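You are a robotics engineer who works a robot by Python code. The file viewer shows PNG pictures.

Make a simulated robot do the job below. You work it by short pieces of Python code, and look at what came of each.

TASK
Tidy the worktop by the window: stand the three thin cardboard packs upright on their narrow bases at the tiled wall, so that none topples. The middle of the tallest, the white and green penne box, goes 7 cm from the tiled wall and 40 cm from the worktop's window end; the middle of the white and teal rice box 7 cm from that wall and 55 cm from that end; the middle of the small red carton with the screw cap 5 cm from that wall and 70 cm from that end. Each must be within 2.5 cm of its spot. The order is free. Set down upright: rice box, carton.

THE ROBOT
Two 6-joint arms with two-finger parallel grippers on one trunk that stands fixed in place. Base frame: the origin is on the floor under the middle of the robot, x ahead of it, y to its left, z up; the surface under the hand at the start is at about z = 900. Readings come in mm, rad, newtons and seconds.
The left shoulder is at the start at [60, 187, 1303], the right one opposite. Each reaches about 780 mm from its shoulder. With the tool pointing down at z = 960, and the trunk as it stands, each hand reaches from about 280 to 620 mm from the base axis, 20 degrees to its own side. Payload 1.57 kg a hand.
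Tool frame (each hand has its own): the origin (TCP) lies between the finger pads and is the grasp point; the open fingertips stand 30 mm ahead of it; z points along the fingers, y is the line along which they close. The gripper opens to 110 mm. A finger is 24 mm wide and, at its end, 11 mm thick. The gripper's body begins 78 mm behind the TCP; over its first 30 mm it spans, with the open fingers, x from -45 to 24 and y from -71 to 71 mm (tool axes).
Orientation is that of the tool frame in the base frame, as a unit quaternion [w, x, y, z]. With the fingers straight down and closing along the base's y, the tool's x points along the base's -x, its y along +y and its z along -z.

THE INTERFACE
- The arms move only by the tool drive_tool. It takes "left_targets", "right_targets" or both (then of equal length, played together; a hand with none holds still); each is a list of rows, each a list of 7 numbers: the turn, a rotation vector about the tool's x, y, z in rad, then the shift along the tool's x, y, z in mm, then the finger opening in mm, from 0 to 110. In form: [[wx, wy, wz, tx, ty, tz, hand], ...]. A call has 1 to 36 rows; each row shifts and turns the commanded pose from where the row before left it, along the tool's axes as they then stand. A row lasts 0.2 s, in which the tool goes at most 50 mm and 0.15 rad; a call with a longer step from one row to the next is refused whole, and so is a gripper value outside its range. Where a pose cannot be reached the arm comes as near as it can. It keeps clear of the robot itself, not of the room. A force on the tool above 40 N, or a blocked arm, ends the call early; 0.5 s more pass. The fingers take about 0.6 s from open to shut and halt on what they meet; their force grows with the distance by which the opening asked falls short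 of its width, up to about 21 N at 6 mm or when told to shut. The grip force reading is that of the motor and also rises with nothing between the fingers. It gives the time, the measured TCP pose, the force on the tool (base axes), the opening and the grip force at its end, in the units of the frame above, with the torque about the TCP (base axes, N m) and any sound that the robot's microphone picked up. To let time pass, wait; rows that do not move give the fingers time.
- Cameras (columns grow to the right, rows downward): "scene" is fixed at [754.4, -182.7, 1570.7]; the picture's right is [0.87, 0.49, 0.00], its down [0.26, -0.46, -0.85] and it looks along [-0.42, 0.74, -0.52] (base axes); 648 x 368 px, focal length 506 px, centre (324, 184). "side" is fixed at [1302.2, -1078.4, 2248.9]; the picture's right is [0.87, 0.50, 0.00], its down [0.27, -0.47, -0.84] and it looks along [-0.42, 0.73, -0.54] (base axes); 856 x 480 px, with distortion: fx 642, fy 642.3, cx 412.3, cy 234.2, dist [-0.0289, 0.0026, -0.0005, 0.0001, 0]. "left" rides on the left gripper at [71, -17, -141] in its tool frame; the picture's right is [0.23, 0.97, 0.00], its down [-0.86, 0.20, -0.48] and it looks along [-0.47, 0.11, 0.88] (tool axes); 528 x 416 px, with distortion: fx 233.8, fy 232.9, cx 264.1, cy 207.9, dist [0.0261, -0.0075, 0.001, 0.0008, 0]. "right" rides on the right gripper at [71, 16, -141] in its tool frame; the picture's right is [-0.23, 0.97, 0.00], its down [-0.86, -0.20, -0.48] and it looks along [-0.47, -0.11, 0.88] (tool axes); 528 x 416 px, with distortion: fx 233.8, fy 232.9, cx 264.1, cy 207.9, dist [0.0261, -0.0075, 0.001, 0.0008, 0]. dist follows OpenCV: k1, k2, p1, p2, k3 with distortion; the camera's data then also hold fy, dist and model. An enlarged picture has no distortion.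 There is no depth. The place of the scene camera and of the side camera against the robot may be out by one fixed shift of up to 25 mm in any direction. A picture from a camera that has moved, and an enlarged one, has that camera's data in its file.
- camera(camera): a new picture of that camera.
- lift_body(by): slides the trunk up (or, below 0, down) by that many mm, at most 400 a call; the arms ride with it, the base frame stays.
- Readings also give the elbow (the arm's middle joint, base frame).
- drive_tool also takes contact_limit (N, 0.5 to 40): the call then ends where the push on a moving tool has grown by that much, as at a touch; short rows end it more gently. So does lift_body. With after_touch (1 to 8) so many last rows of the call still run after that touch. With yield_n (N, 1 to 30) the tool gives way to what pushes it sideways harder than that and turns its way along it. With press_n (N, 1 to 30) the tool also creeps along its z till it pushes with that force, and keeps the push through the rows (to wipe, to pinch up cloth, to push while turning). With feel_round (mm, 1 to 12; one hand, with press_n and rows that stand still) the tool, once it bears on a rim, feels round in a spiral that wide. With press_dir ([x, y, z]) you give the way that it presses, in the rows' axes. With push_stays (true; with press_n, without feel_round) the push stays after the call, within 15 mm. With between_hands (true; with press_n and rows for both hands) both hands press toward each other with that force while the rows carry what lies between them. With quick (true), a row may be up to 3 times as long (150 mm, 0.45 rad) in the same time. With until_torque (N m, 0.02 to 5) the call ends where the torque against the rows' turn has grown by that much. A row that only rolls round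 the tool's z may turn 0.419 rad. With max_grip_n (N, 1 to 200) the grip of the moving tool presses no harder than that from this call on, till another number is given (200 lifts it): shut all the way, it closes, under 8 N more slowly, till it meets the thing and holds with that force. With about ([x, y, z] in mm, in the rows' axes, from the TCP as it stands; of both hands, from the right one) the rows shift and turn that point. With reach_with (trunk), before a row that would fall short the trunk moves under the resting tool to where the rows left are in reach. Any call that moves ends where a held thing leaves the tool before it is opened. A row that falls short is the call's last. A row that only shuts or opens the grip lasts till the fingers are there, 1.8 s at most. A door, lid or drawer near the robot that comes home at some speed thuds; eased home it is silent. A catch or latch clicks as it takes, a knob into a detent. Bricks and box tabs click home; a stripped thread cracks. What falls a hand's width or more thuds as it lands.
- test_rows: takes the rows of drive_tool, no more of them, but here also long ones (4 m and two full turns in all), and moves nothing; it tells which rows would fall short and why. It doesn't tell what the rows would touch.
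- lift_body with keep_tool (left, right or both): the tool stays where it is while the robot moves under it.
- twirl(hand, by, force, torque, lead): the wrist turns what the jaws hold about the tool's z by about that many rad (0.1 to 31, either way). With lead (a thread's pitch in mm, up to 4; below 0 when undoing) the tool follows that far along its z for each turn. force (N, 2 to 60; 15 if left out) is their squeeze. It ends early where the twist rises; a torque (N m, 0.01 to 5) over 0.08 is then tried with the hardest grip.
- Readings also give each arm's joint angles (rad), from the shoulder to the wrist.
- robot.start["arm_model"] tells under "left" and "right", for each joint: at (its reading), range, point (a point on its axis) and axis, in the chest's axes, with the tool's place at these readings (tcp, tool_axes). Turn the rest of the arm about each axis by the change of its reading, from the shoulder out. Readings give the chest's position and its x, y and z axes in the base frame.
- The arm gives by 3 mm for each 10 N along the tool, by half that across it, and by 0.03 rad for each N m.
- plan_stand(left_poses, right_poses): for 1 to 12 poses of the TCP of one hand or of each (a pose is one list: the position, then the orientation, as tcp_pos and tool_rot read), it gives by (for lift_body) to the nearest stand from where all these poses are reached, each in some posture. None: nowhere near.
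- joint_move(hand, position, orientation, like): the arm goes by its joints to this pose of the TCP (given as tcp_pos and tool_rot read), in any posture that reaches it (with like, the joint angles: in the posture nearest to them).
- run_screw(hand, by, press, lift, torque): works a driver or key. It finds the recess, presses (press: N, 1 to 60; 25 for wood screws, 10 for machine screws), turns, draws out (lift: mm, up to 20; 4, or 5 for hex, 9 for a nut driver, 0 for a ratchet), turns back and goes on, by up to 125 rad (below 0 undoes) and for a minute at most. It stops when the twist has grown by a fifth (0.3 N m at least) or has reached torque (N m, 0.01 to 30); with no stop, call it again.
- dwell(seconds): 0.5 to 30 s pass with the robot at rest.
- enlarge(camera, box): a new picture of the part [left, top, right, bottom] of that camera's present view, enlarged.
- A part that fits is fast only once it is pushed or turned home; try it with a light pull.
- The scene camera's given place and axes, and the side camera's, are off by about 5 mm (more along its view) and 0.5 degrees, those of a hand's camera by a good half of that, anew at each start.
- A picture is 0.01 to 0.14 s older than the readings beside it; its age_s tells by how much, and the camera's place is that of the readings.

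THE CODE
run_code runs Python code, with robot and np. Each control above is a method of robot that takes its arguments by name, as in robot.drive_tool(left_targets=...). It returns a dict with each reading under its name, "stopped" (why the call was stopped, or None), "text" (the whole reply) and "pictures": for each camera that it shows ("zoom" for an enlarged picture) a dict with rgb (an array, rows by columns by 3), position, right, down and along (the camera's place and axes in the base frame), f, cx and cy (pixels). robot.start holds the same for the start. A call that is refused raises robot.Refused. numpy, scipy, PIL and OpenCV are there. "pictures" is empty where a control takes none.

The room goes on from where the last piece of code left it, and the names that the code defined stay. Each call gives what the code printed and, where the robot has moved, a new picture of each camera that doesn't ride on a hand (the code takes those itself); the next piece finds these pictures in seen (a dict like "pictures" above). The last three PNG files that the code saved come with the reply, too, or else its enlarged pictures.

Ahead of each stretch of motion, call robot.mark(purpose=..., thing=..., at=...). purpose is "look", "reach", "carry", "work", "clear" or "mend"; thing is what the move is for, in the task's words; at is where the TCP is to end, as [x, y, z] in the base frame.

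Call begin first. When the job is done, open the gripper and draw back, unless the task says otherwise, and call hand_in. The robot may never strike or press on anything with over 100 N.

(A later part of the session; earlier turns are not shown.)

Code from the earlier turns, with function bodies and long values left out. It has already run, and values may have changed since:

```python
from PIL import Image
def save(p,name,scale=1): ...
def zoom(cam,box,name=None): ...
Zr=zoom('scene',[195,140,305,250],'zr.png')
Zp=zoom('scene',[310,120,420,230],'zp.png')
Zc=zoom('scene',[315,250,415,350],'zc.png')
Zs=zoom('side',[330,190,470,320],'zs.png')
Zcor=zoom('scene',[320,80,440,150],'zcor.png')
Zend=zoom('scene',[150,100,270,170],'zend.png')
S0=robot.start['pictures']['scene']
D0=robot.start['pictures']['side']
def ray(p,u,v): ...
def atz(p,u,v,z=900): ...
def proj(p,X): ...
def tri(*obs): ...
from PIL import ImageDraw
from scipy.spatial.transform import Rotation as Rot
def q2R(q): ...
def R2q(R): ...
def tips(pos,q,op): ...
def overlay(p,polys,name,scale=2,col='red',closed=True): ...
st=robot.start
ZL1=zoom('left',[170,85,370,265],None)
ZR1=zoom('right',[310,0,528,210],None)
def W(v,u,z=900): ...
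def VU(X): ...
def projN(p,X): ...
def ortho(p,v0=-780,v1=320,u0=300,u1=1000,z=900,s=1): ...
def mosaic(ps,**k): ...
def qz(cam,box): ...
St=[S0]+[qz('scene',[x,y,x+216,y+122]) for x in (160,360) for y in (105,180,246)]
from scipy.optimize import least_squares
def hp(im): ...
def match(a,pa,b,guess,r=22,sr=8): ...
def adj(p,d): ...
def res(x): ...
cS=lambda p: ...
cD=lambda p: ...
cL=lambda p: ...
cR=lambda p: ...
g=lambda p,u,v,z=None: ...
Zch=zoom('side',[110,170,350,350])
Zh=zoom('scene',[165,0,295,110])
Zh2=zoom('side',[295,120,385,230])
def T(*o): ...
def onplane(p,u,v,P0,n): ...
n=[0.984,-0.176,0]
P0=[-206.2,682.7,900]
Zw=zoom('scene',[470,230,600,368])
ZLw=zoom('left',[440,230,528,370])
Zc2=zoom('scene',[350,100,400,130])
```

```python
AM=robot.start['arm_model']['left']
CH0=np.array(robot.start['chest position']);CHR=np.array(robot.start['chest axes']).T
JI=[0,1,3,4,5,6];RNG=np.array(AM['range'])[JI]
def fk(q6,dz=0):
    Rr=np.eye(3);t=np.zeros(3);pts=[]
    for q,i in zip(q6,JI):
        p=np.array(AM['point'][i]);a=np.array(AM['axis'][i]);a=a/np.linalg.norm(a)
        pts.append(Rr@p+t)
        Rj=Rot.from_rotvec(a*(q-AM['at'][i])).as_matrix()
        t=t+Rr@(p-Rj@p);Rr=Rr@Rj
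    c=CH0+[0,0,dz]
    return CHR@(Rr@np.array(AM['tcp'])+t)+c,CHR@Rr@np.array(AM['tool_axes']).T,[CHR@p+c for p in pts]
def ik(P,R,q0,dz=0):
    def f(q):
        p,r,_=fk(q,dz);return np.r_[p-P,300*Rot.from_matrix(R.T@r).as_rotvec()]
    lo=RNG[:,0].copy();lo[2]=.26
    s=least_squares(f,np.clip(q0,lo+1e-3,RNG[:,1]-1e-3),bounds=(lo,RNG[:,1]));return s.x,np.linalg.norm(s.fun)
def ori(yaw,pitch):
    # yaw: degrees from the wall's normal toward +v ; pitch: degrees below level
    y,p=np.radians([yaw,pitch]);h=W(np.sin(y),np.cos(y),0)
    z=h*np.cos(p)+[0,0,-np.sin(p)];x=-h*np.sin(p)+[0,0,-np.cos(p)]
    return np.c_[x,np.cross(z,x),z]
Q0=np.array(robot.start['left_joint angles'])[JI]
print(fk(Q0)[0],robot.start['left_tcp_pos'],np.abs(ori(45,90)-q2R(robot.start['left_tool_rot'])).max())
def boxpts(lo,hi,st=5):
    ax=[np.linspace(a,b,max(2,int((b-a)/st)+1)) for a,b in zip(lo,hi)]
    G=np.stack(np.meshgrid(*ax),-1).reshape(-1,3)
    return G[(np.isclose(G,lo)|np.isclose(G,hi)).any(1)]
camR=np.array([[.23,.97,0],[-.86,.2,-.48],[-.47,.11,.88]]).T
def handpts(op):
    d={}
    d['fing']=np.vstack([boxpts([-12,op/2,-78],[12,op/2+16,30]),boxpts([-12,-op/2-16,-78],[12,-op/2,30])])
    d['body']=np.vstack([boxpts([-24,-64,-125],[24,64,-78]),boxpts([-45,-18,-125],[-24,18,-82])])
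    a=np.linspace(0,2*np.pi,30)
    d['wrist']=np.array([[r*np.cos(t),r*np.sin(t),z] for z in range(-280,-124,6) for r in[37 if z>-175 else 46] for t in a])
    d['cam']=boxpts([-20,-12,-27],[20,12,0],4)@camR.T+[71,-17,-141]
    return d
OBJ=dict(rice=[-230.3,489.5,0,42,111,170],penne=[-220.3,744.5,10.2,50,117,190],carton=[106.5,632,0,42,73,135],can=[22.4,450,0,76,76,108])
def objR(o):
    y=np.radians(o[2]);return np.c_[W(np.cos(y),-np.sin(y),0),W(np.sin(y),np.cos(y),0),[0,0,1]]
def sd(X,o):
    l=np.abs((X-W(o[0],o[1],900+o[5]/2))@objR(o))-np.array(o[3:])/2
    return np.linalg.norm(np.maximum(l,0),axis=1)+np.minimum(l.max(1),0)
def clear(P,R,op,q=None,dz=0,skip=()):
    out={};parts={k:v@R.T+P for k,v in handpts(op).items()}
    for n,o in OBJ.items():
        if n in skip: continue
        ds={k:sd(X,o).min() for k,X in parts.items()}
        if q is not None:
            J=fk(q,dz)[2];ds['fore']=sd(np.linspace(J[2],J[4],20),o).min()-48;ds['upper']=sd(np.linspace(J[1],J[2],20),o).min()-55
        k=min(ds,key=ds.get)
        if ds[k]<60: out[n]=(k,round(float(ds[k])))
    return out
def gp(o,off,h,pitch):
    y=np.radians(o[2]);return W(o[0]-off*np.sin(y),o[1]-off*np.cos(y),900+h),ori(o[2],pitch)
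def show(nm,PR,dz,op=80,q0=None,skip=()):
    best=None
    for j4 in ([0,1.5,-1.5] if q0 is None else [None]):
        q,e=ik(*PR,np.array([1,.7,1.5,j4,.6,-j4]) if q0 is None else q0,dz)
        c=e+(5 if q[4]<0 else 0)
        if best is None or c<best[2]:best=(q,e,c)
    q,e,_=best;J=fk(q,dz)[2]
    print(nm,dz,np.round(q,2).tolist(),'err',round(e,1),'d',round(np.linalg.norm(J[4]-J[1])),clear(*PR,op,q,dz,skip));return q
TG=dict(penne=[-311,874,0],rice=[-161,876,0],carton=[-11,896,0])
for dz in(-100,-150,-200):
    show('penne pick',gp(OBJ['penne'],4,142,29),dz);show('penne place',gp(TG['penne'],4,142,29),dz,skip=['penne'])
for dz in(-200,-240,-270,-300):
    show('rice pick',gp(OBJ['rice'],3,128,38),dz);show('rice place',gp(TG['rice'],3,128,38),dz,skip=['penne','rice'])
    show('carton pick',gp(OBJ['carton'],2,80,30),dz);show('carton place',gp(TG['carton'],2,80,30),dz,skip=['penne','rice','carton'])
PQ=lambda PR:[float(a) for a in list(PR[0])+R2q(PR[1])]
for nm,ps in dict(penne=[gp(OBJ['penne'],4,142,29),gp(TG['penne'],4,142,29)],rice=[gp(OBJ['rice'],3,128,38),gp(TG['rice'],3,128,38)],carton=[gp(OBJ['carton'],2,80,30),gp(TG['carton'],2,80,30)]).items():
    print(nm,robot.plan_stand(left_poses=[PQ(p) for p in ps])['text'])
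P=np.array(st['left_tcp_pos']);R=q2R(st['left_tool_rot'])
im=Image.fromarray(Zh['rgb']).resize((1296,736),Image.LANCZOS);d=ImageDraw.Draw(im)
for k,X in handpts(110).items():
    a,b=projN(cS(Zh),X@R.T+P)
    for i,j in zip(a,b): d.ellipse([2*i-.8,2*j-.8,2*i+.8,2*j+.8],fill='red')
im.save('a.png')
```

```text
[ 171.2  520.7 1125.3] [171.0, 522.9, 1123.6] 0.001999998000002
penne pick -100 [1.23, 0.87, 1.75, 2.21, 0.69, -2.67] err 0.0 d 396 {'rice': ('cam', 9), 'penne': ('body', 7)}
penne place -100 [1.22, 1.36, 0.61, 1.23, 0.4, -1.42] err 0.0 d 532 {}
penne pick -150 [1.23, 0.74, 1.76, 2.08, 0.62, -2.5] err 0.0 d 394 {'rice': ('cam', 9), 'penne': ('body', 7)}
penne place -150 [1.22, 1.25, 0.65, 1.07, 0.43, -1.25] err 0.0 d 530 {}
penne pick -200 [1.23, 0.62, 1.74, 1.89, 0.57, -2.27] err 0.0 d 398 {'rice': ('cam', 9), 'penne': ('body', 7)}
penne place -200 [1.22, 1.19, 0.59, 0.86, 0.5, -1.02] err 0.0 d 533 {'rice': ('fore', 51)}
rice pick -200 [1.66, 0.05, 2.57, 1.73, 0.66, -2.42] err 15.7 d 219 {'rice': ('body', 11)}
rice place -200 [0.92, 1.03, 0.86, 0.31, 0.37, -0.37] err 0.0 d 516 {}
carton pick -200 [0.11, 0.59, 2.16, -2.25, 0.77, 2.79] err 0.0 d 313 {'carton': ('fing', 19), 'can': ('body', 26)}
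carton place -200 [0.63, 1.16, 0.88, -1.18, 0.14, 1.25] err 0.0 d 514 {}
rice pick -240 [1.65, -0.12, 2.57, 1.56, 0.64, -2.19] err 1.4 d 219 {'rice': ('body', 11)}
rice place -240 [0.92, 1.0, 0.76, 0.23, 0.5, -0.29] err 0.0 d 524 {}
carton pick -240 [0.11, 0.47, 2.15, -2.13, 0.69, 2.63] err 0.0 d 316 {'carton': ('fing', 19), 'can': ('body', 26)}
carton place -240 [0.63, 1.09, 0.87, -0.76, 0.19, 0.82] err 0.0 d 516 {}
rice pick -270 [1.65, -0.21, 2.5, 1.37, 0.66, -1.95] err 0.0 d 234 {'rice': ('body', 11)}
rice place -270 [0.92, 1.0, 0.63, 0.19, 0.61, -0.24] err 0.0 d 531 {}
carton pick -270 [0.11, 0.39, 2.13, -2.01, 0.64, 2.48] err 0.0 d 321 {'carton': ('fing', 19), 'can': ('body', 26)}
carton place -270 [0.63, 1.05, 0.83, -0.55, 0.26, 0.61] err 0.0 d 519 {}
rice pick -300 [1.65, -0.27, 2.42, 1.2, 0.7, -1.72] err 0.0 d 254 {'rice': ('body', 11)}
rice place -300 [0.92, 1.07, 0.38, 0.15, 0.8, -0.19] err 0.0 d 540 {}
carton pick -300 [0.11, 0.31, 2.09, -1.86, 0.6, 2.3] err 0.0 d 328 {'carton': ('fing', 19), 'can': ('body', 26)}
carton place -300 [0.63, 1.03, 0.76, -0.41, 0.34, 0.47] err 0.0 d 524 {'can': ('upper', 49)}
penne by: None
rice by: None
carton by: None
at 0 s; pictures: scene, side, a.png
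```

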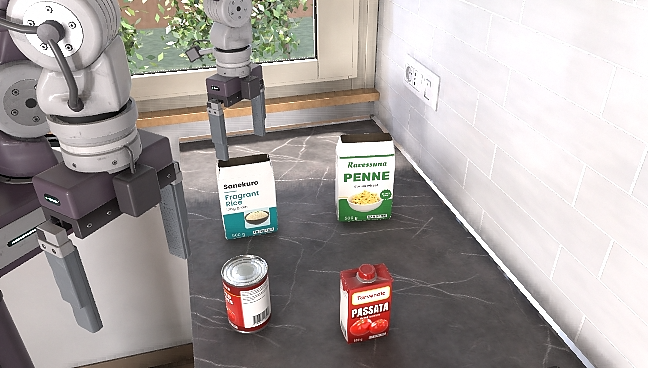

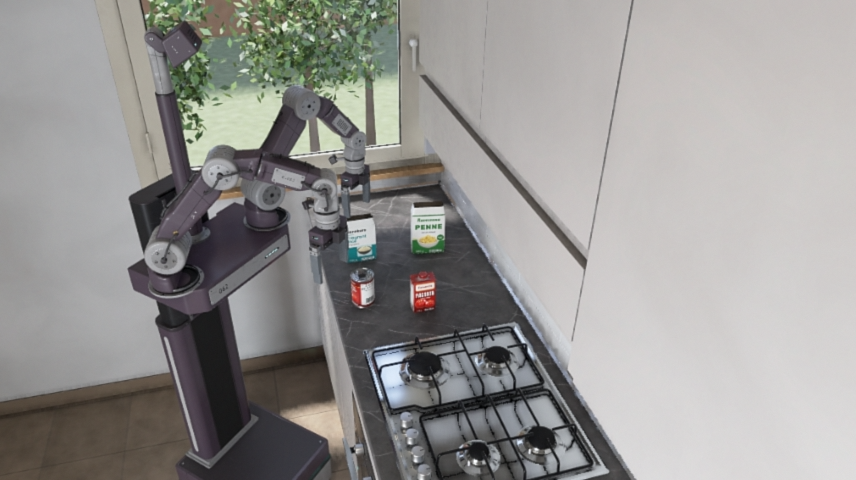

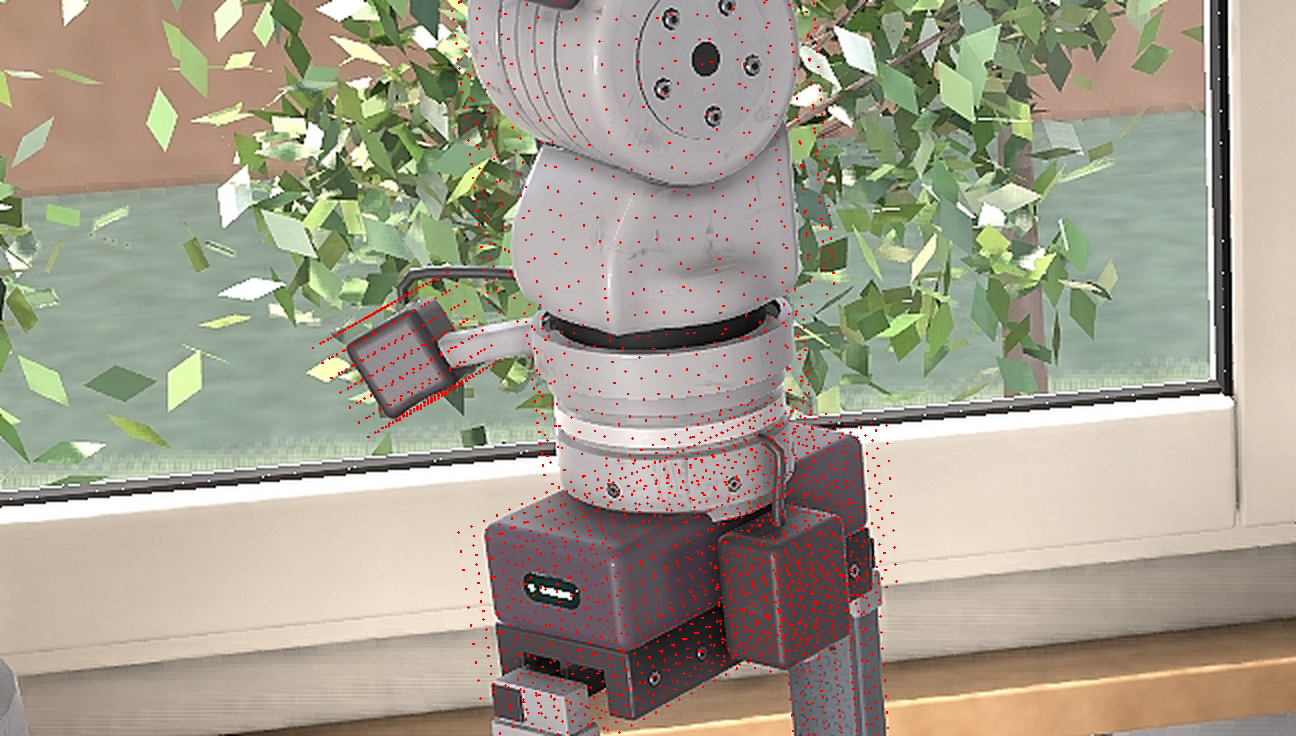

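```python
for nm,p in dict(pp=gp(OBJ['penne'],4,142,29),pt=gp(TG['penne'],4,142,29),rp=gp(OBJ['rice'],3,128,38),rt=gp(TG['rice'],3,128,38),cp=gp(OBJ['carton'],2,80,30),ct=gp(TG['carton'],2,80,30)).items():
    print(nm,robot.plan_stand(left_poses=[PQ(p)])['text'])
def rows_from(cur,poses,ops):
    P,R=cur;rows=[]
    if np.isscalar(ops):ops=[ops]*len(poses)
    for (p,r),o in zip(poses,ops):
        rows.append([float(a) for a in list(Rot.from_matrix(R.T@r).as_rotvec())+list(R.T@(p-P))+[o]]);P,R=p,r
    return rows
CUR=(np.array(st['left_tcp_pos']),q2R(st['left_tool_rot']))
up=lambda PR,h:(PR[0]+[0,0,h],PR[1])
r=robot.test_rows(left_targets=rows_from(CUR,[up(gp(OBJ['penne'],4,142,29),150),up(gp(TG['penne'],4,142,29),150)],80));print(r)
r=robot.test_rows(left_targets=rows_from(CUR,[up(gp(OBJ['rice'],3,128,38),270),up(gp(TG['rice'],3,128,38),270)],80));print(r['text'])
r=robot.test_rows(left_targets=rows_from(CUR,[up(gp(OBJ['carton'],2,80,30),270),up(gp(TG['carton'],2,80,30),270)],80));print(r['text'])
```

```text
pp by: 0.0
pt by: None
rp by: 0.0
rt by: -100.0
cp by: -100.0
ct by: None
{'stopped': None, 'text': 'every row is in reach', 'every row is in reach': '', 'pictures': {}}
every row is in reach
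left hand would fall short: row 1, 2 (row 1: the arm can't take that pose from this posture; short by 164.0 mm and 0.541 rad; another posture of the arm reaches the last pose; with reach_with the robot looks for a place from which the rows are in reach)
at 0 s; pictures: scene, side
```

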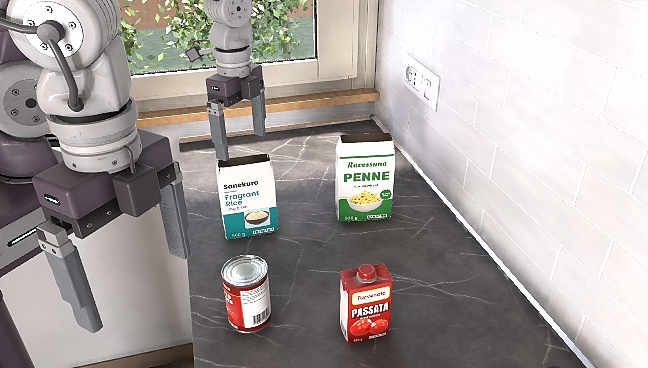

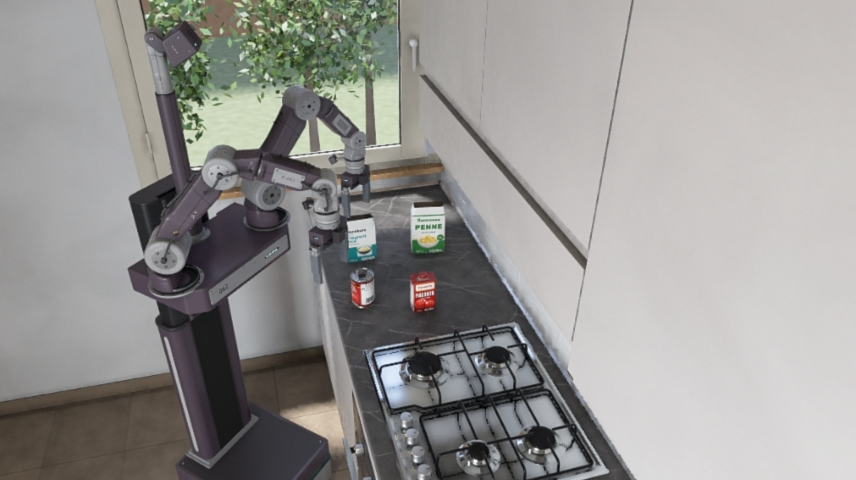

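```python
from scipy.interpolate import BSpline
def pose(w): return W(*w[:3]),ori(w[3],w[4])
def path(ctrl,mm=35,rad=.12,nmin=4):
    C=np.array(ctrl,float);k=min(3,len(C)-1)
    t=np.r_[[0]*k,np.linspace(0,1,len(C)-k+1),[1]*k];sp=BSpline(t,C,k)
    s=np.linspace(0,1,300);Wp=sp(s);Ps=[pose(w) for w in Wp]
    dl=[max(np.linalg.norm(b[0]-a[0])/mm,Rot.from_matrix(a[1].T@b[1]).magnitude()/rad) for a,b in zip(Ps,Ps[1:])]
    L=np.r_[0,np.cumsum(dl)];n=max(nmin,int(np.ceil(L[-1]+2.5)))
    i=np.arange(n)+.5;vv=np.minimum(1,np.minimum(i,n-i)/2.5);f=np.cumsum(vv)/vv.sum()
    return sp(np.interp(f*L[-1],L,s))
def gw(o,off,h,pitch,op):
    y=np.radians(o[2]);return np.array([o[0]-off*np.sin(y),o[1]-off*np.cos(y),900+h,o[2],pitch,op])
def d6(v=0,u=0,z=0,yaw=0,pitch=0,op=0): return np.array([v,u,z,yaw,pitch,op],float)
def check(nm,ws,q,dz,skip=(),verbose=False):
    mn={};qs=[q];em=0
    for w in ws:
        q,e=ik(*pose(w),q,dz);qs.append(q);em=max(em,e)
        c=clear(*pose(w),w[5],q,dz,skip)
        for k,(a,b) in c.items():
            if k not in mn or b<mn[k][1]:mn[k]=(a,b)
        if verbose:print('  ',w,np.round(q,2).tolist(),round(e,1),c)
    qs=np.array(qs)
    print(nm,len(ws),'rows err',round(em,1),'maxstep',np.abs(np.diff(qs,axis=0)).max().round(2),'min',qs.min(0).round(2).tolist(),'max',qs.max(0).round(2).tolist(),mn);return q
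w0=np.r_[VU(CUR[0]),45,90,110]
pg=gw(OBJ['penne'],3,143,29,85);pt=gw(TG['penne'],3,143,29,85)
rg=gw(OBJ['rice'],2,128,38,85);rt=gw(TG['rice'],2,128,38,85)
cg=gw(OBJ['carton'],6,84,33,85);ct=gw(TG['carton'],6,84,33,85)
A=path([w0,w0+d6(5,50,60,-12,-20,-10),pg+d6(-8,-70,190,0,15),pg+d6(z=190)])
q=check('A',A,Q0,0)
B=path([pg+d6(z=40),pg],15);q=check('B',B,q,-150)
C=path([pg,pg+d6(u=3,z=35),pt+d6(10,-30,35),pt+d6(z=20),pt],25);q=check('C',C,q,-150,['penne'])
OB0={k:list(v) for k,v in OBJ.items()};OBJ['penne'][:3]=TG['penne']
Dp=path([pt,pt+d6(0,-70,50),pt+d6(0,-150,110,0,4),rg+d6(0,110,145),rg+d6(0,15,145)],40);q=check('D',Dp,q,-150)
E=path([rg+d6(0,15,35),rg+d6(z=20),rg],15);q=check('E',E,q,-260)
Fp=path([rg,rg+d6(z=40),rg+d6(15,90,40),rt+d6(0,-70,35),rt+d6(z=20),rt],32);q=check('F',Fp,q,-260,['rice'])
OBJ['rice'][:3]=TG['rice']
G=path([rt,rt+d6(0,-60,45),rt+d6(0,-150,80,0,3),cg+d6(-120,20,130,0,5),cg+d6(0,-20,120),cg+d6(0,-20,70)],40);q=check('G',G,q,-260)
Hh=path([cg+d6(0,-20,70),cg],20);q=check('H',Hh,q,-260)
I=path([cg,cg+d6(z=45),cg+d6(-30,70,50),ct+d6(0,-70,40),ct+d6(z=20),ct],32);q=check('I',I,q,-260,['carton'])
OBJ['carton'][:3]=TG['carton']
Jp=path([ct,ct+d6(0,-60,45),ct+d6(0,-170,140)],35);q=check('J',Jp,q,-260)
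OBJ={k:list(v) for k,v in OB0.items()}
seq=[]
for ws,dz,stp in[(A,0,4),(B,150,9),(C,150,4),(Dp,150,4),(E,260,9),(Fp,260,4),(G,260,3),(Hh,260,9),(I,260,4),(Jp,260,9)]:
    seq+=[up(pose(w),dz) for w in ws[::-1][::stp][::-1]]
print(len(seq),robot.test_rows(left_targets=rows_from(CUR,seq,85))['text'])
for du in(5,10,15,20): print(du,robot.test_rows(left_targets=rows_from(CUR,[up(pose(pg),150),up(pose(pt+d6(u=du)),150)],80))['text'])
```

```text
A 13 rows err 0.0 maxstep 0.3 min [1.23, 0.46, 1.74, 0.0, 0.53, -2.32] max [1.35, 0.65, 1.96, 1.92, 0.75, -1.25] {'rice': ('fing', 27)}
B 6 rows err 0.0 maxstep 0.05 min [1.23, 0.65, 1.74, 1.92, 0.57, -2.49] max [1.23, 0.74, 1.76, 2.07, 0.62, -2.32] {'rice': ('cam', 10), 'penne': ('body', 7)}
C 11 rows err 0.0 maxstep 0.24 min [1.21, 0.72, 0.63, 1.04, 0.4, -2.49] max [1.23, 1.26, 1.76, 2.07, 0.62, -1.21] {'rice': ('cam', 10)}
D 13 rows err 0.0 maxstep 0.24 min [1.21, -0.22, 0.63, 1.05, 0.4, -1.79] max [1.59, 1.26, 2.4, 1.52, 0.64, -1.22] {'penne': ('body', 14)}
E 6 rows err 0.0 maxstep 0.09 min [1.59, -0.22, 2.4, 1.24, 0.64, -2.03] max [1.65, -0.18, 2.52, 1.44, 0.65, -1.74] {'rice': ('body', 10)}
F 16 rows err 0.0 maxstep 0.27 min [0.92, -0.22, 0.66, 0.2, 0.28, -2.03] max [1.65, 1.0, 2.52, 1.44, 0.65, -0.25] {'penne': ('fing', 57)}
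G 15 rows err 0.0 maxstep 0.37 min [0.07, 0.04, 0.67, -1.52, 0.32, -0.37] max [0.94, 1.0, 2.07, 0.3, 0.58, 1.96] {'rice': ('body', 18), 'carton': ('fing', 21)}
H 7 rows err 0.0 maxstep 0.1 min [0.07, 0.18, 2.07, -1.92, 0.57, 1.96] max [0.11, 0.38, 2.11, -1.52, 0.59, 2.4] {'carton': ('fing', 21), 'can': ('body', 31)}
I 13 rows err 0.0 maxstep 0.36 min [0.11, 0.32, 0.78, -1.92, 0.2, 0.46] max [0.63, 1.06, 2.11, -0.39, 0.59, 2.4] {'can': ('cam', 35)}
J 9 rows err 0.0 maxstep 0.19 min [0.56, 0.25, 0.78, -0.8, 0.22, 0.47] max [0.63, 1.06, 1.68, -0.4, 0.33, 0.89] {'carton': ('fing', 21)}
28 every row is in reach
5 every row is in reach
10 every row is in reach
15 every row is in reach
20 left hand would fall short: row 2 (row 2: the arm is stretched; short by 7.0 mm and 0.0 rad; no clear posture reaches the last pose from here; with reach_with the robot looks for a place from which the rows are in reach)
at 0 s; pictures: scene, side
```

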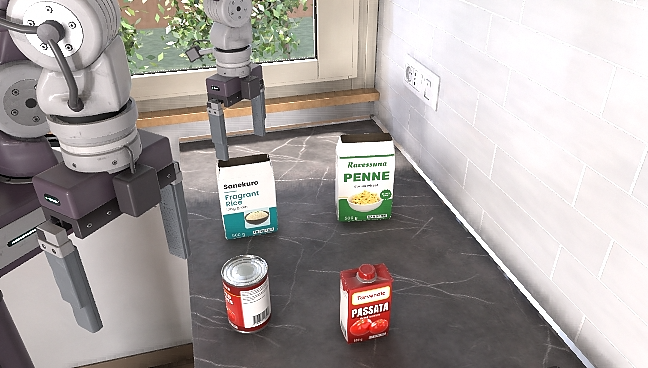

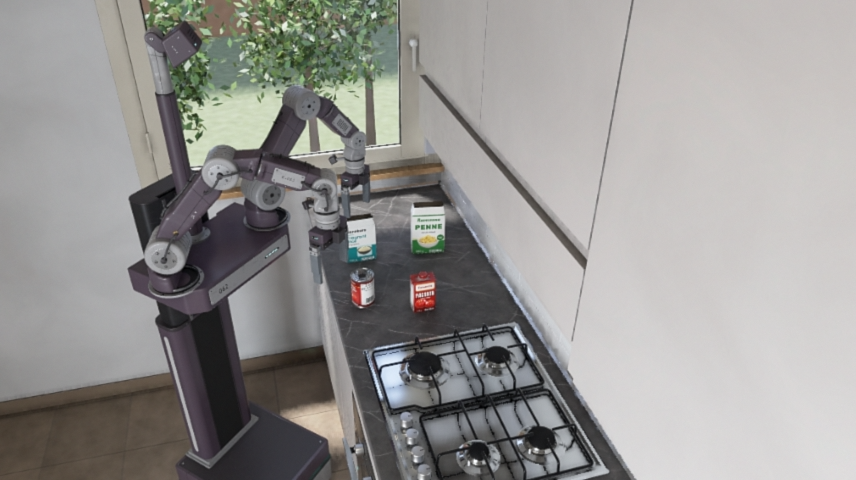

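```python
def state(r):
    P=np.array(r['left_tcp_pos']);R=q2R(r['left_tool_rot']);z=VU(R[:,2])
    print('stopped',r['stopped'],'| TCP vuz',VU(P),'yaw %.1f pitch %.1f roll %.1f'%(np.degrees(np.arctan2(z[0],z[1])),np.degrees(np.arcsin(-z[2])),np.degrees(np.arcsin(R[2,1]))),'cmd',VU(CUR[0]))
    print(r['text']);return P,R
def go(ws,**k):
    global CUR,last
    ps=[pose(w) for w in ws]
    last=robot.drive_tool(left_targets=rows_from(CUR,ps,[float(np.clip(w[5],0,110)) for w in ws]),**k);CUR=ps[-1]
    return state(last)
at=lambda w:[round(float(a),1) for a in W(*w[:3])]
robot.mark(purpose='reach',thing='white and green penne box',at=at(pg))
go(A)
def edges(o):
    Rm=objR(o);c=W(o[0],o[1],900)
    return [[c+Rm@[a*o[3]/2,b*o[4]/2,h] for a,b in[(-1,-1),(1,-1),(1,1),(-1,1)]] for h in(0,o[5])]
def alled(): return sum([edges(OBJ[k]) for k in('rice','penne','carton')],[])
L1=robot.camera(camera='left')['pictures']['left'];overlay(cL(L1),alled(),'a.png')
```

```text
stopped None | TCP vuz [-219.7  739.8 1235. ] yaw 10.1 pitch 28.9 roll 0.1 cmd [-220.8  741.5 1233. ]
clock: 3.7
left_tcp_pos: [367.8, 678.5, 1235.0]
left_tool_rot: [0.485, -0.257, 0.822, 0.153]
left_wrist_force: [0.3, 0.8, 0.9]
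left_ft_torque: [-0.02, 0.0, 0.03]
left_opening: 84.8
left_finger_force: 0.1
left_joint angles: [1.225, 0.628, 0.0, 1.765, 1.943, 0.574, -2.337]
left_elbow: [124.6, 372.4, 1513.1]
right_tcp_pos: [402.0, 62.3, 1226.5]
right_tool_rot: [0.0, -0.001, 1.0, -0.001]
right_wrist_force: [0.2, 0.4, 0.9]
right_ft_torque: [-0.02, 0.02, 0.01]
right_opening: 109.9
right_finger_force: 0.1
right_joint angles: [-0.627, 0.539, 0.0, 1.403, 0.0, 1.199, 0.625]
right_elbow: [201.1, -83.9, 1530.3]
left joints allow a turn about the tool's z of: [0.698, -5.236]
trunk travel left (down, up): [-831.0, 159.0]
chest position: [1.5, 2.6, 1302.6]
chest axes: [[1.0, 0.0, -0.0007], [0.0, 1.0, -0.0019], [0.0007, 0.0019, 1.0]]
at 4 s; pictures: scene, side, a.png
```

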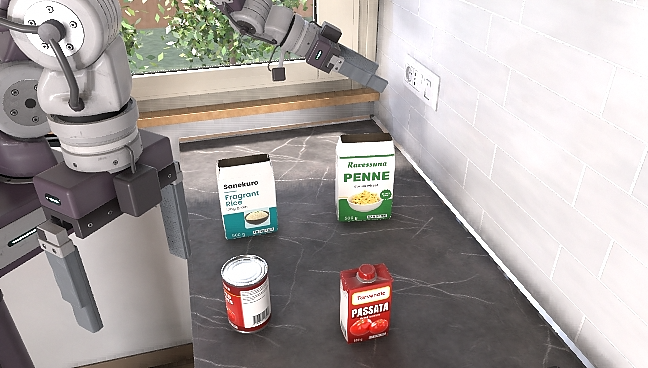

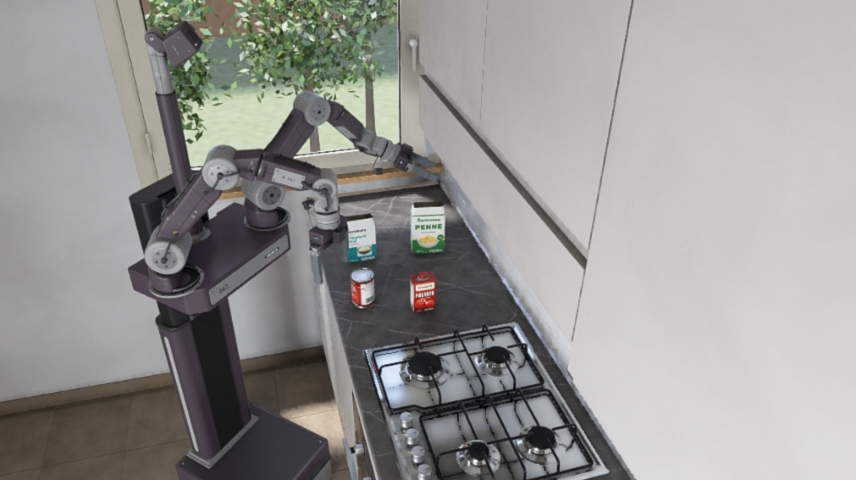

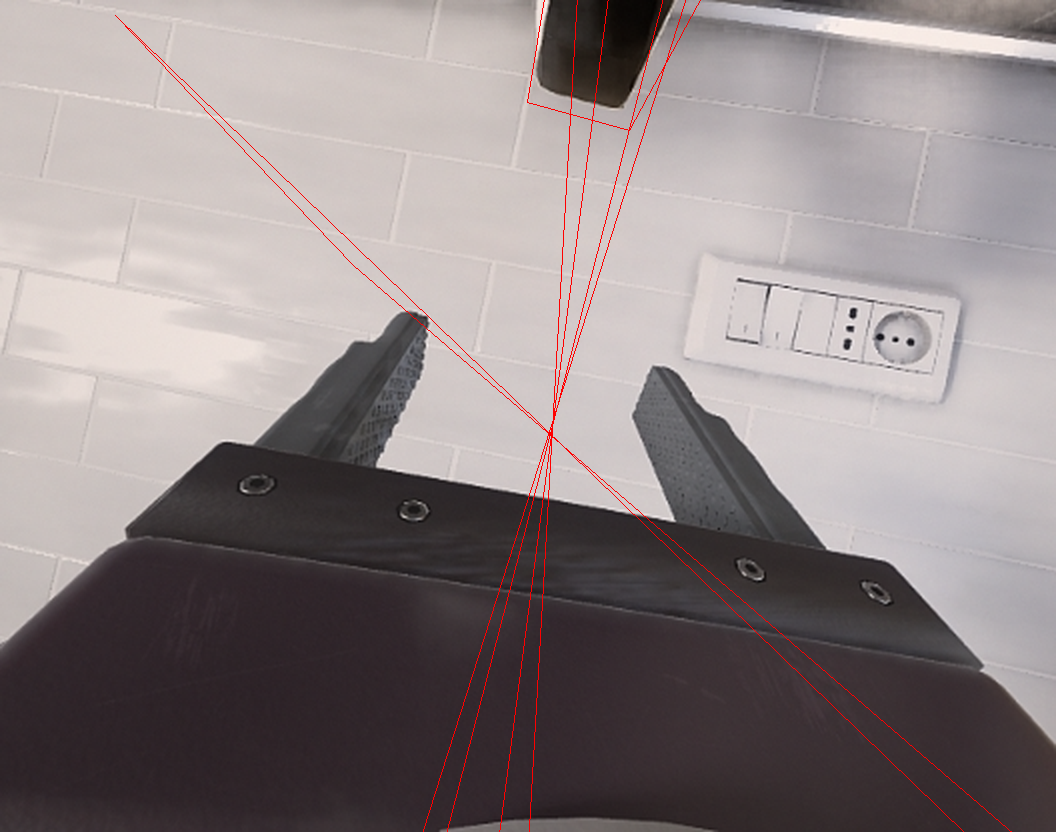

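```python
last=robot.lift_body(by=-150);CUR=up(CUR,-150);state(last)
L2=robot.camera(camera='left')['pictures']['left'];overlay(cL(L2),edges(OBJ['penne'])+edges(OBJ['penne'][:5]+[164]),'a.png')
Z=qz('scene',[200,60,420,240]);overlay(cS(Z),alled(),'b.png')
```

```text
stopped None | TCP vuz [-219.1  738.6 1083.5] yaw 10.1 pitch 28.9 roll 0.1 cmd [-220.8  741.5 1083. ]
clock: 6.1
left_tcp_pos: [367.4, 677.2, 1083.5]
left_tool_rot: [0.485, -0.257, 0.822, 0.153]
left_wrist_force: [0.0, -0.5, 0.7]
left_ft_torque: [0.03, 0.0, 0.01]
left_opening: 84.8
left_finger_force: 0.0
left_joint angles: [1.223, 0.627, 0.0, 1.766, 1.944, 0.574, -2.337]
left_elbow: [125.2, 369.3, 1361.1]
right_tcp_pos: [402.0, 61.4, 1077.3]
right_tool_rot: [0.0, -0.001, 1.0, -0.001]
right_wrist_force: [-0.3, -0.1, -0.2]
right_ft_torque: [-0.02, -0.02, 0.0]
right_opening: 109.9
right_finger_force: 0.0
right_joint angles: [-0.627, 0.538, 0.0, 1.407, 0.0, 1.197, 0.627]
right_elbow: [201.8, -82.3, 1379.5]
trunk travel left (down, up): [-681.0, 309.0]
chest position: [0.5, 3.1, 1152.2]
chest axes: [[1.0, 0.0, -0.0006], [0.0, 1.0, -0.0017], [0.0006, 0.0017, 1.0]]
at 6 s; pictures: scene, side, a.png, b.png
```

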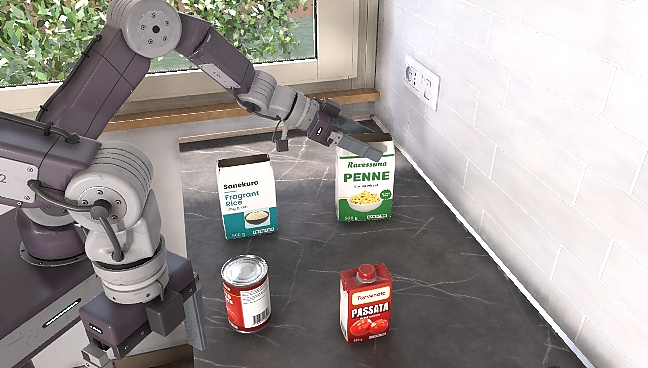

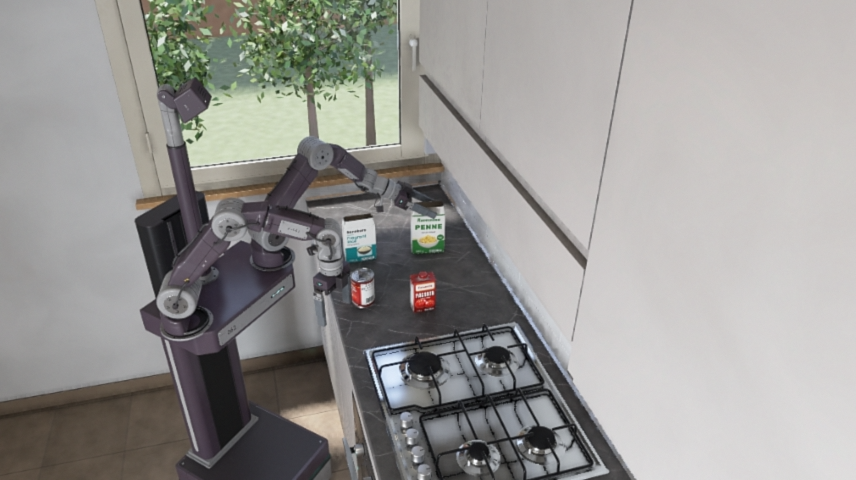

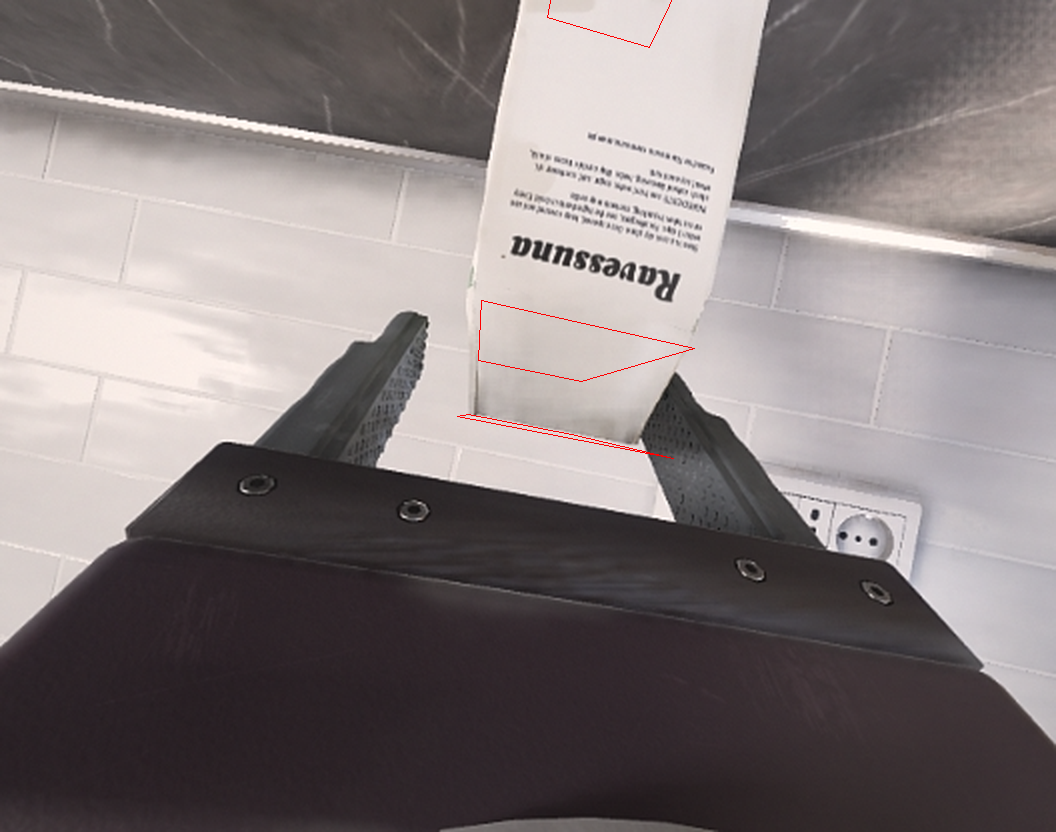

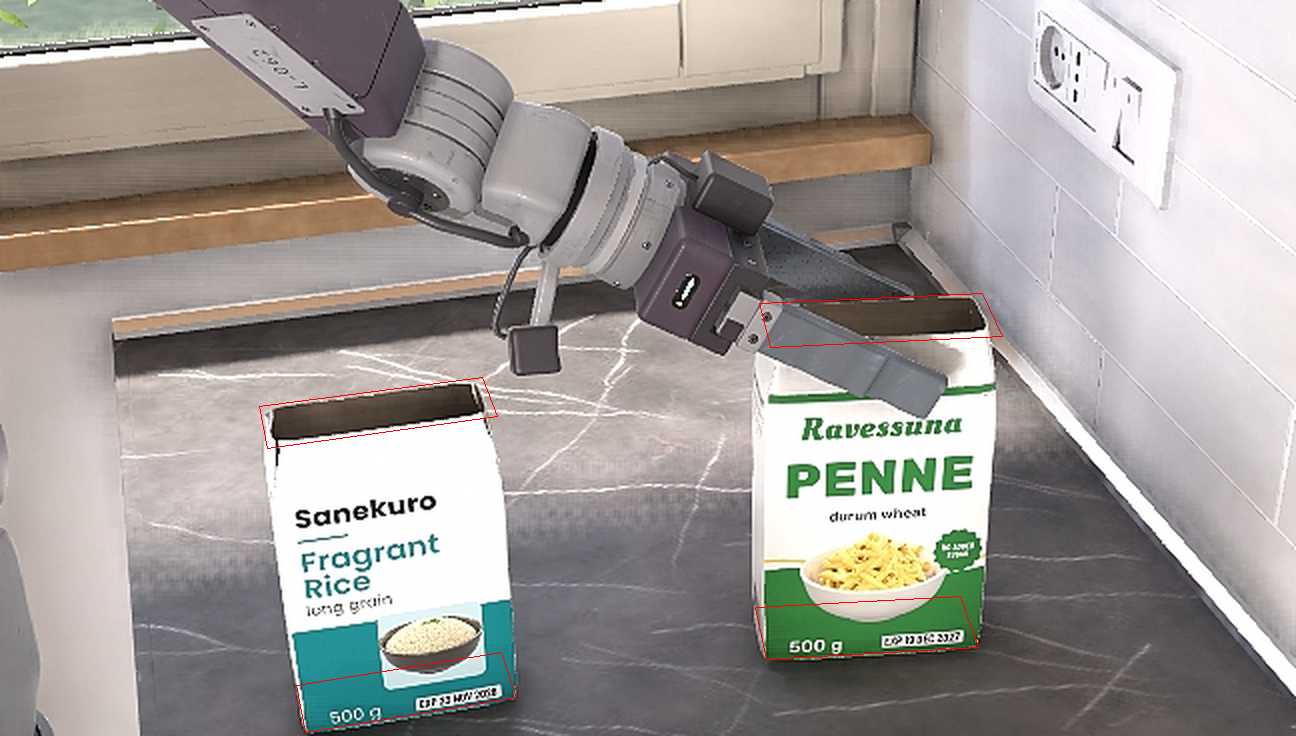

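```python
def sync():
    global CUR
    CUR=(np.array(last['left_tcp_pos']),CUR[1])
def curw(op):
    z=VU(CUR[1][:,2]);return np.r_[VU(CUR[0]),np.degrees(np.arctan2(z[0],z[1])),np.degrees(np.arcsin(-z[2])),op]
def wo(w,op): w=np.array(w);w[5]=op;return w
sync()
B=path([curw(85),wo(pg,70)],15)
go(list(B)+[wo(pg,0)],max_grip_n=15)
L3=robot.camera(camera='left')['pictures']['left'];overlay(cL(L3),edges(OBJ['penne'])+edges(OBJ['penne'][:5]+[164]),'a.png')
Z=qz('scene',[200,60,420,240]);overlay(cS(Z),alled(),'b.png')
```

```text
stopped None | TCP vuz [-221.   742.2 1044.2] yaw 10.5 pitch 29.3 roll -0.2 cmd [-220.8  741.5 1043. ]
clock: 8.7
left_tcp_pos: [368.5, 681.1, 1044.2]
left_tool_rot: [0.483, -0.258, 0.823, 0.149]
left_wrist_force: [-0.1, -1.9, 0.9]
left_ft_torque: [0.01, -0.05, -0.03]
left_opening: 55.6
left_finger_force: 13.1
left_joint angles: [1.227, 0.733, 0.0, 1.754, 2.053, 0.614, -2.473]
left_elbow: [133.3, 390.7, 1344.2]
right_tcp_pos: [402.5, 61.7, 1076.8]
right_tool_rot: [0.0, -0.002, 1.0, -0.001]
right_wrist_force: [-0.1, -0.3, 0.1]
right_ft_torque: [0.01, -0.01, 0.01]
right_opening: 109.9
right_finger_force: 0.0
right_joint angles: [-0.627, 0.541, 0.0, 1.405, 0.0, 1.197, 0.627]
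right_elbow: [201.2, -82.9, 1380.5]
left joints allow a turn about the tool's z of: [0.524, -5.411]
trunk travel left (down, up): [-681.0, 309.0]
chest position: [0.7, 2.9, 1152.2]
chest axes: [[1.0, 0.0, -0.0007], [0.0, 1.0, -0.0015], [0.0007, 0.0015, 1.0]]
at 9 s; pictures: scene, side, a.png, b.png
```

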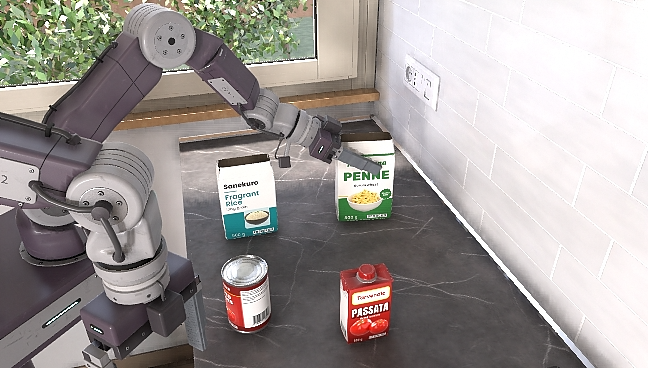

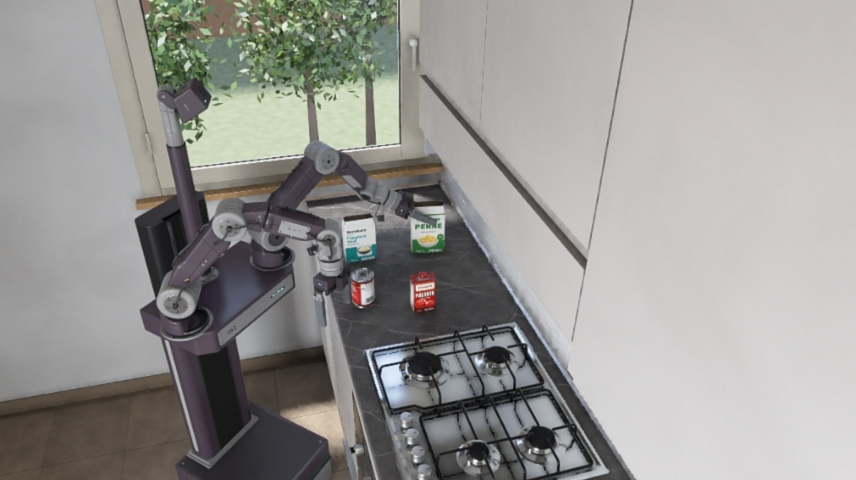

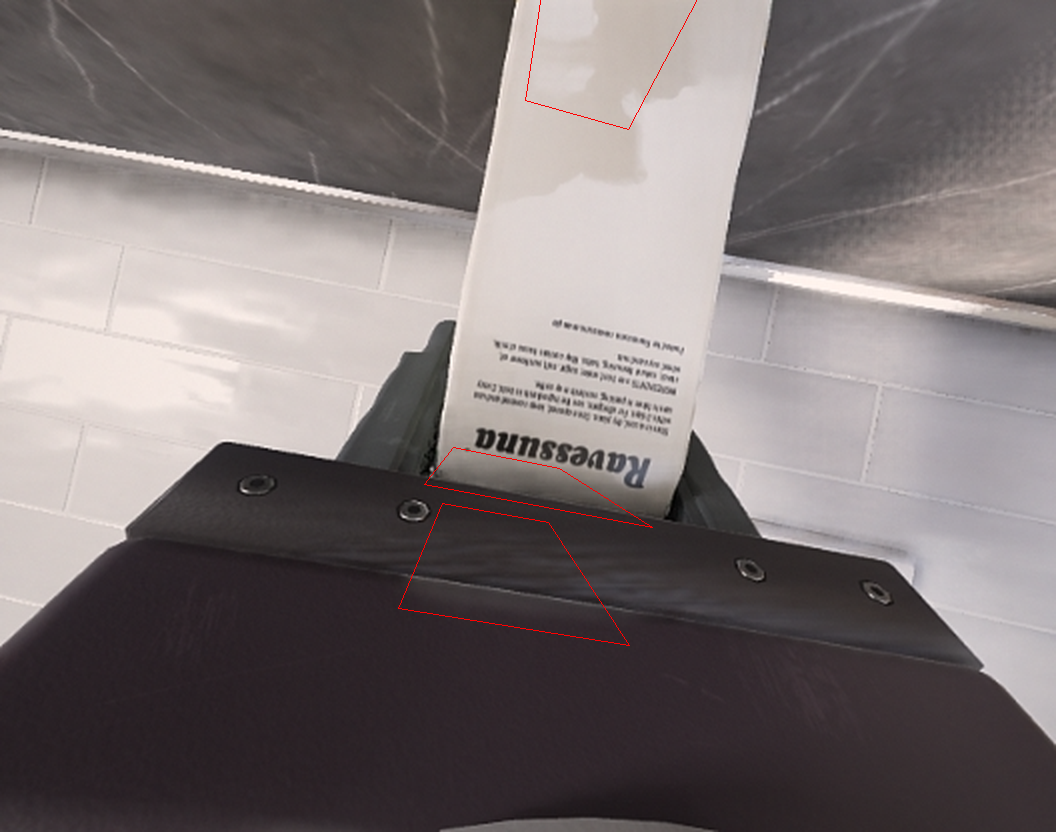

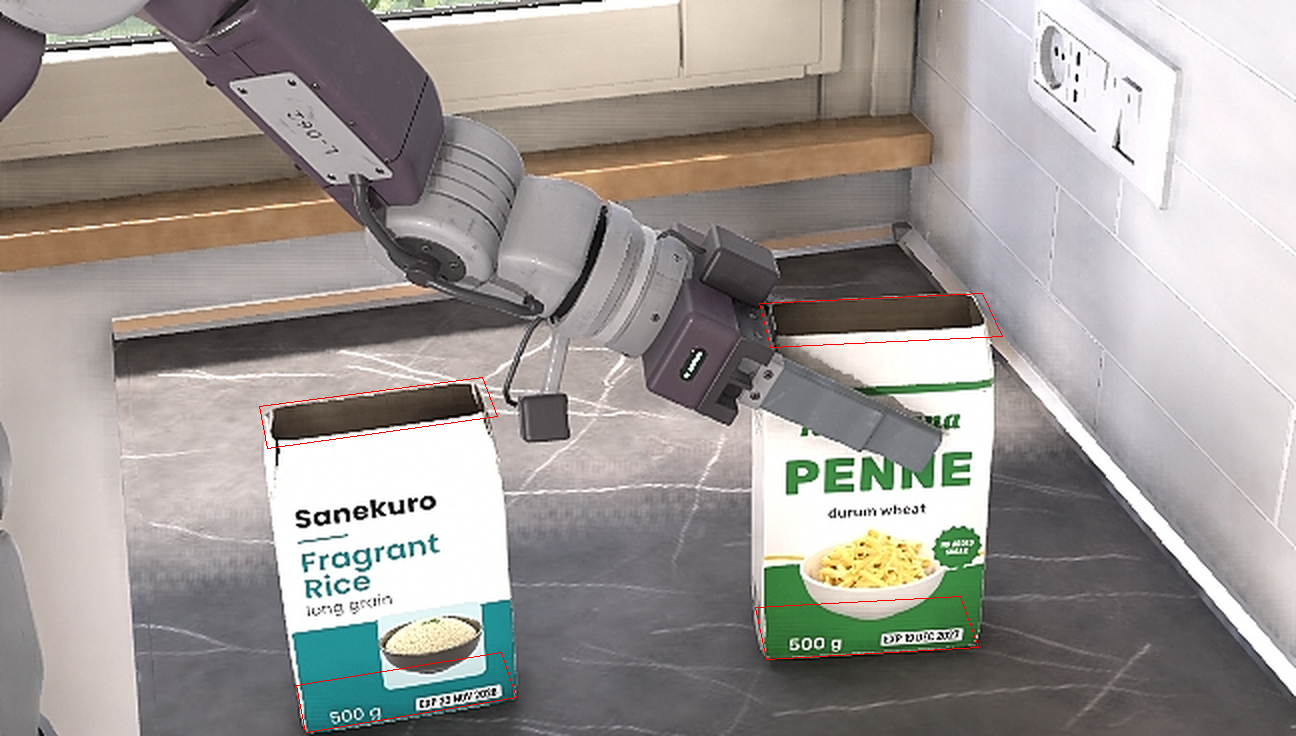

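```python
def held(o,r):
    P=np.array(r['left_tcp_pos']);R=q2R(r['left_tool_rot'])
    return [[R.T@(X-P) for X in E_] for E_ in edges(o)]
def heldnow(Hd,r):
    P=np.array(r['left_tcp_pos']);R=q2R(r['left_tool_rot'])
    return [[R@X+P for X in E_] for E_ in Hd]
Hp=held(OBJ['penne'],last)
robot.mark(purpose='carry',thing='white and green penne box',at=at(pt))
sync();a=curw(0);b=wo(pt,0)
C=path([a,a+d6(u=4,z=35),b+d6(15,-35,35),b+d6(0,-4,22),b+d6(0,-2,9)],22)
go(C)
L4=robot.camera(camera='left')['pictures']['left'];overlay(cL(L4),heldnow(Hp,last),'a.png')
Z=qz('scene',[310,105,470,215]);overlay(cS(Z),heldnow(Hp,last),'b.png')
print(np.array([VU(X) for X in heldnow(Hp,last)[0]]))
```

```text
stopped None | TCP vuz [-310.4  868.9 1050.6] yaw 0.1 pitch 29.0 roll 0.2 cmd [-311.  869. 1052.]
clock: 12.0
left_tcp_pos: [394.9, 833.9, 1050.6]
left_tool_rot: [0.469, -0.328, 0.797, 0.195]
left_wrist_force: [-0.2, 0.2, -6.1]
left_ft_torque: [0.05, 0.02, 0.01]
left_opening: 55.6
left_finger_force: 12.0
left_joint angles: [1.216, 1.201, 0.0, 0.712, 1.1, 0.424, -1.283]
left_elbow: [159.1, 451.6, 1227.0]
right_tcp_pos: [403.1, 62.5, 1077.0]
right_tool_rot: [0.0, -0.001, 1.0, -0.002]
right_wrist_force: [-0.5, 0.2, 0.1]
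right_ft_torque: [-0.02, 0.0, -0.01]
right_opening: 109.9
right_finger_force: 0.0
right_joint angles: [-0.625, 0.538, 0.0, 1.41, 0.0, 1.196, 0.623]
right_elbow: [201.0, -86.8, 1384.0]
left joints allow a turn about the tool's z of: [1.745, -4.189]
trunk travel left (down, up): [-681.0, 309.0]
chest position: [1.5, 4.0, 1153.0]
chest axes: [[1.0, 0.0, -0.0013], [0.0, 1.0, -0.0033], [0.0013, 0.0033, 1.0]]
[[-336.2  813.5  906.3]
 [-286.2  813.5  905.9]
 [-286.1  930.5  906.5]
 [-336.1  930.5  906.9]]
at 12 s; pictures: scene, side, a.png, b.png
```

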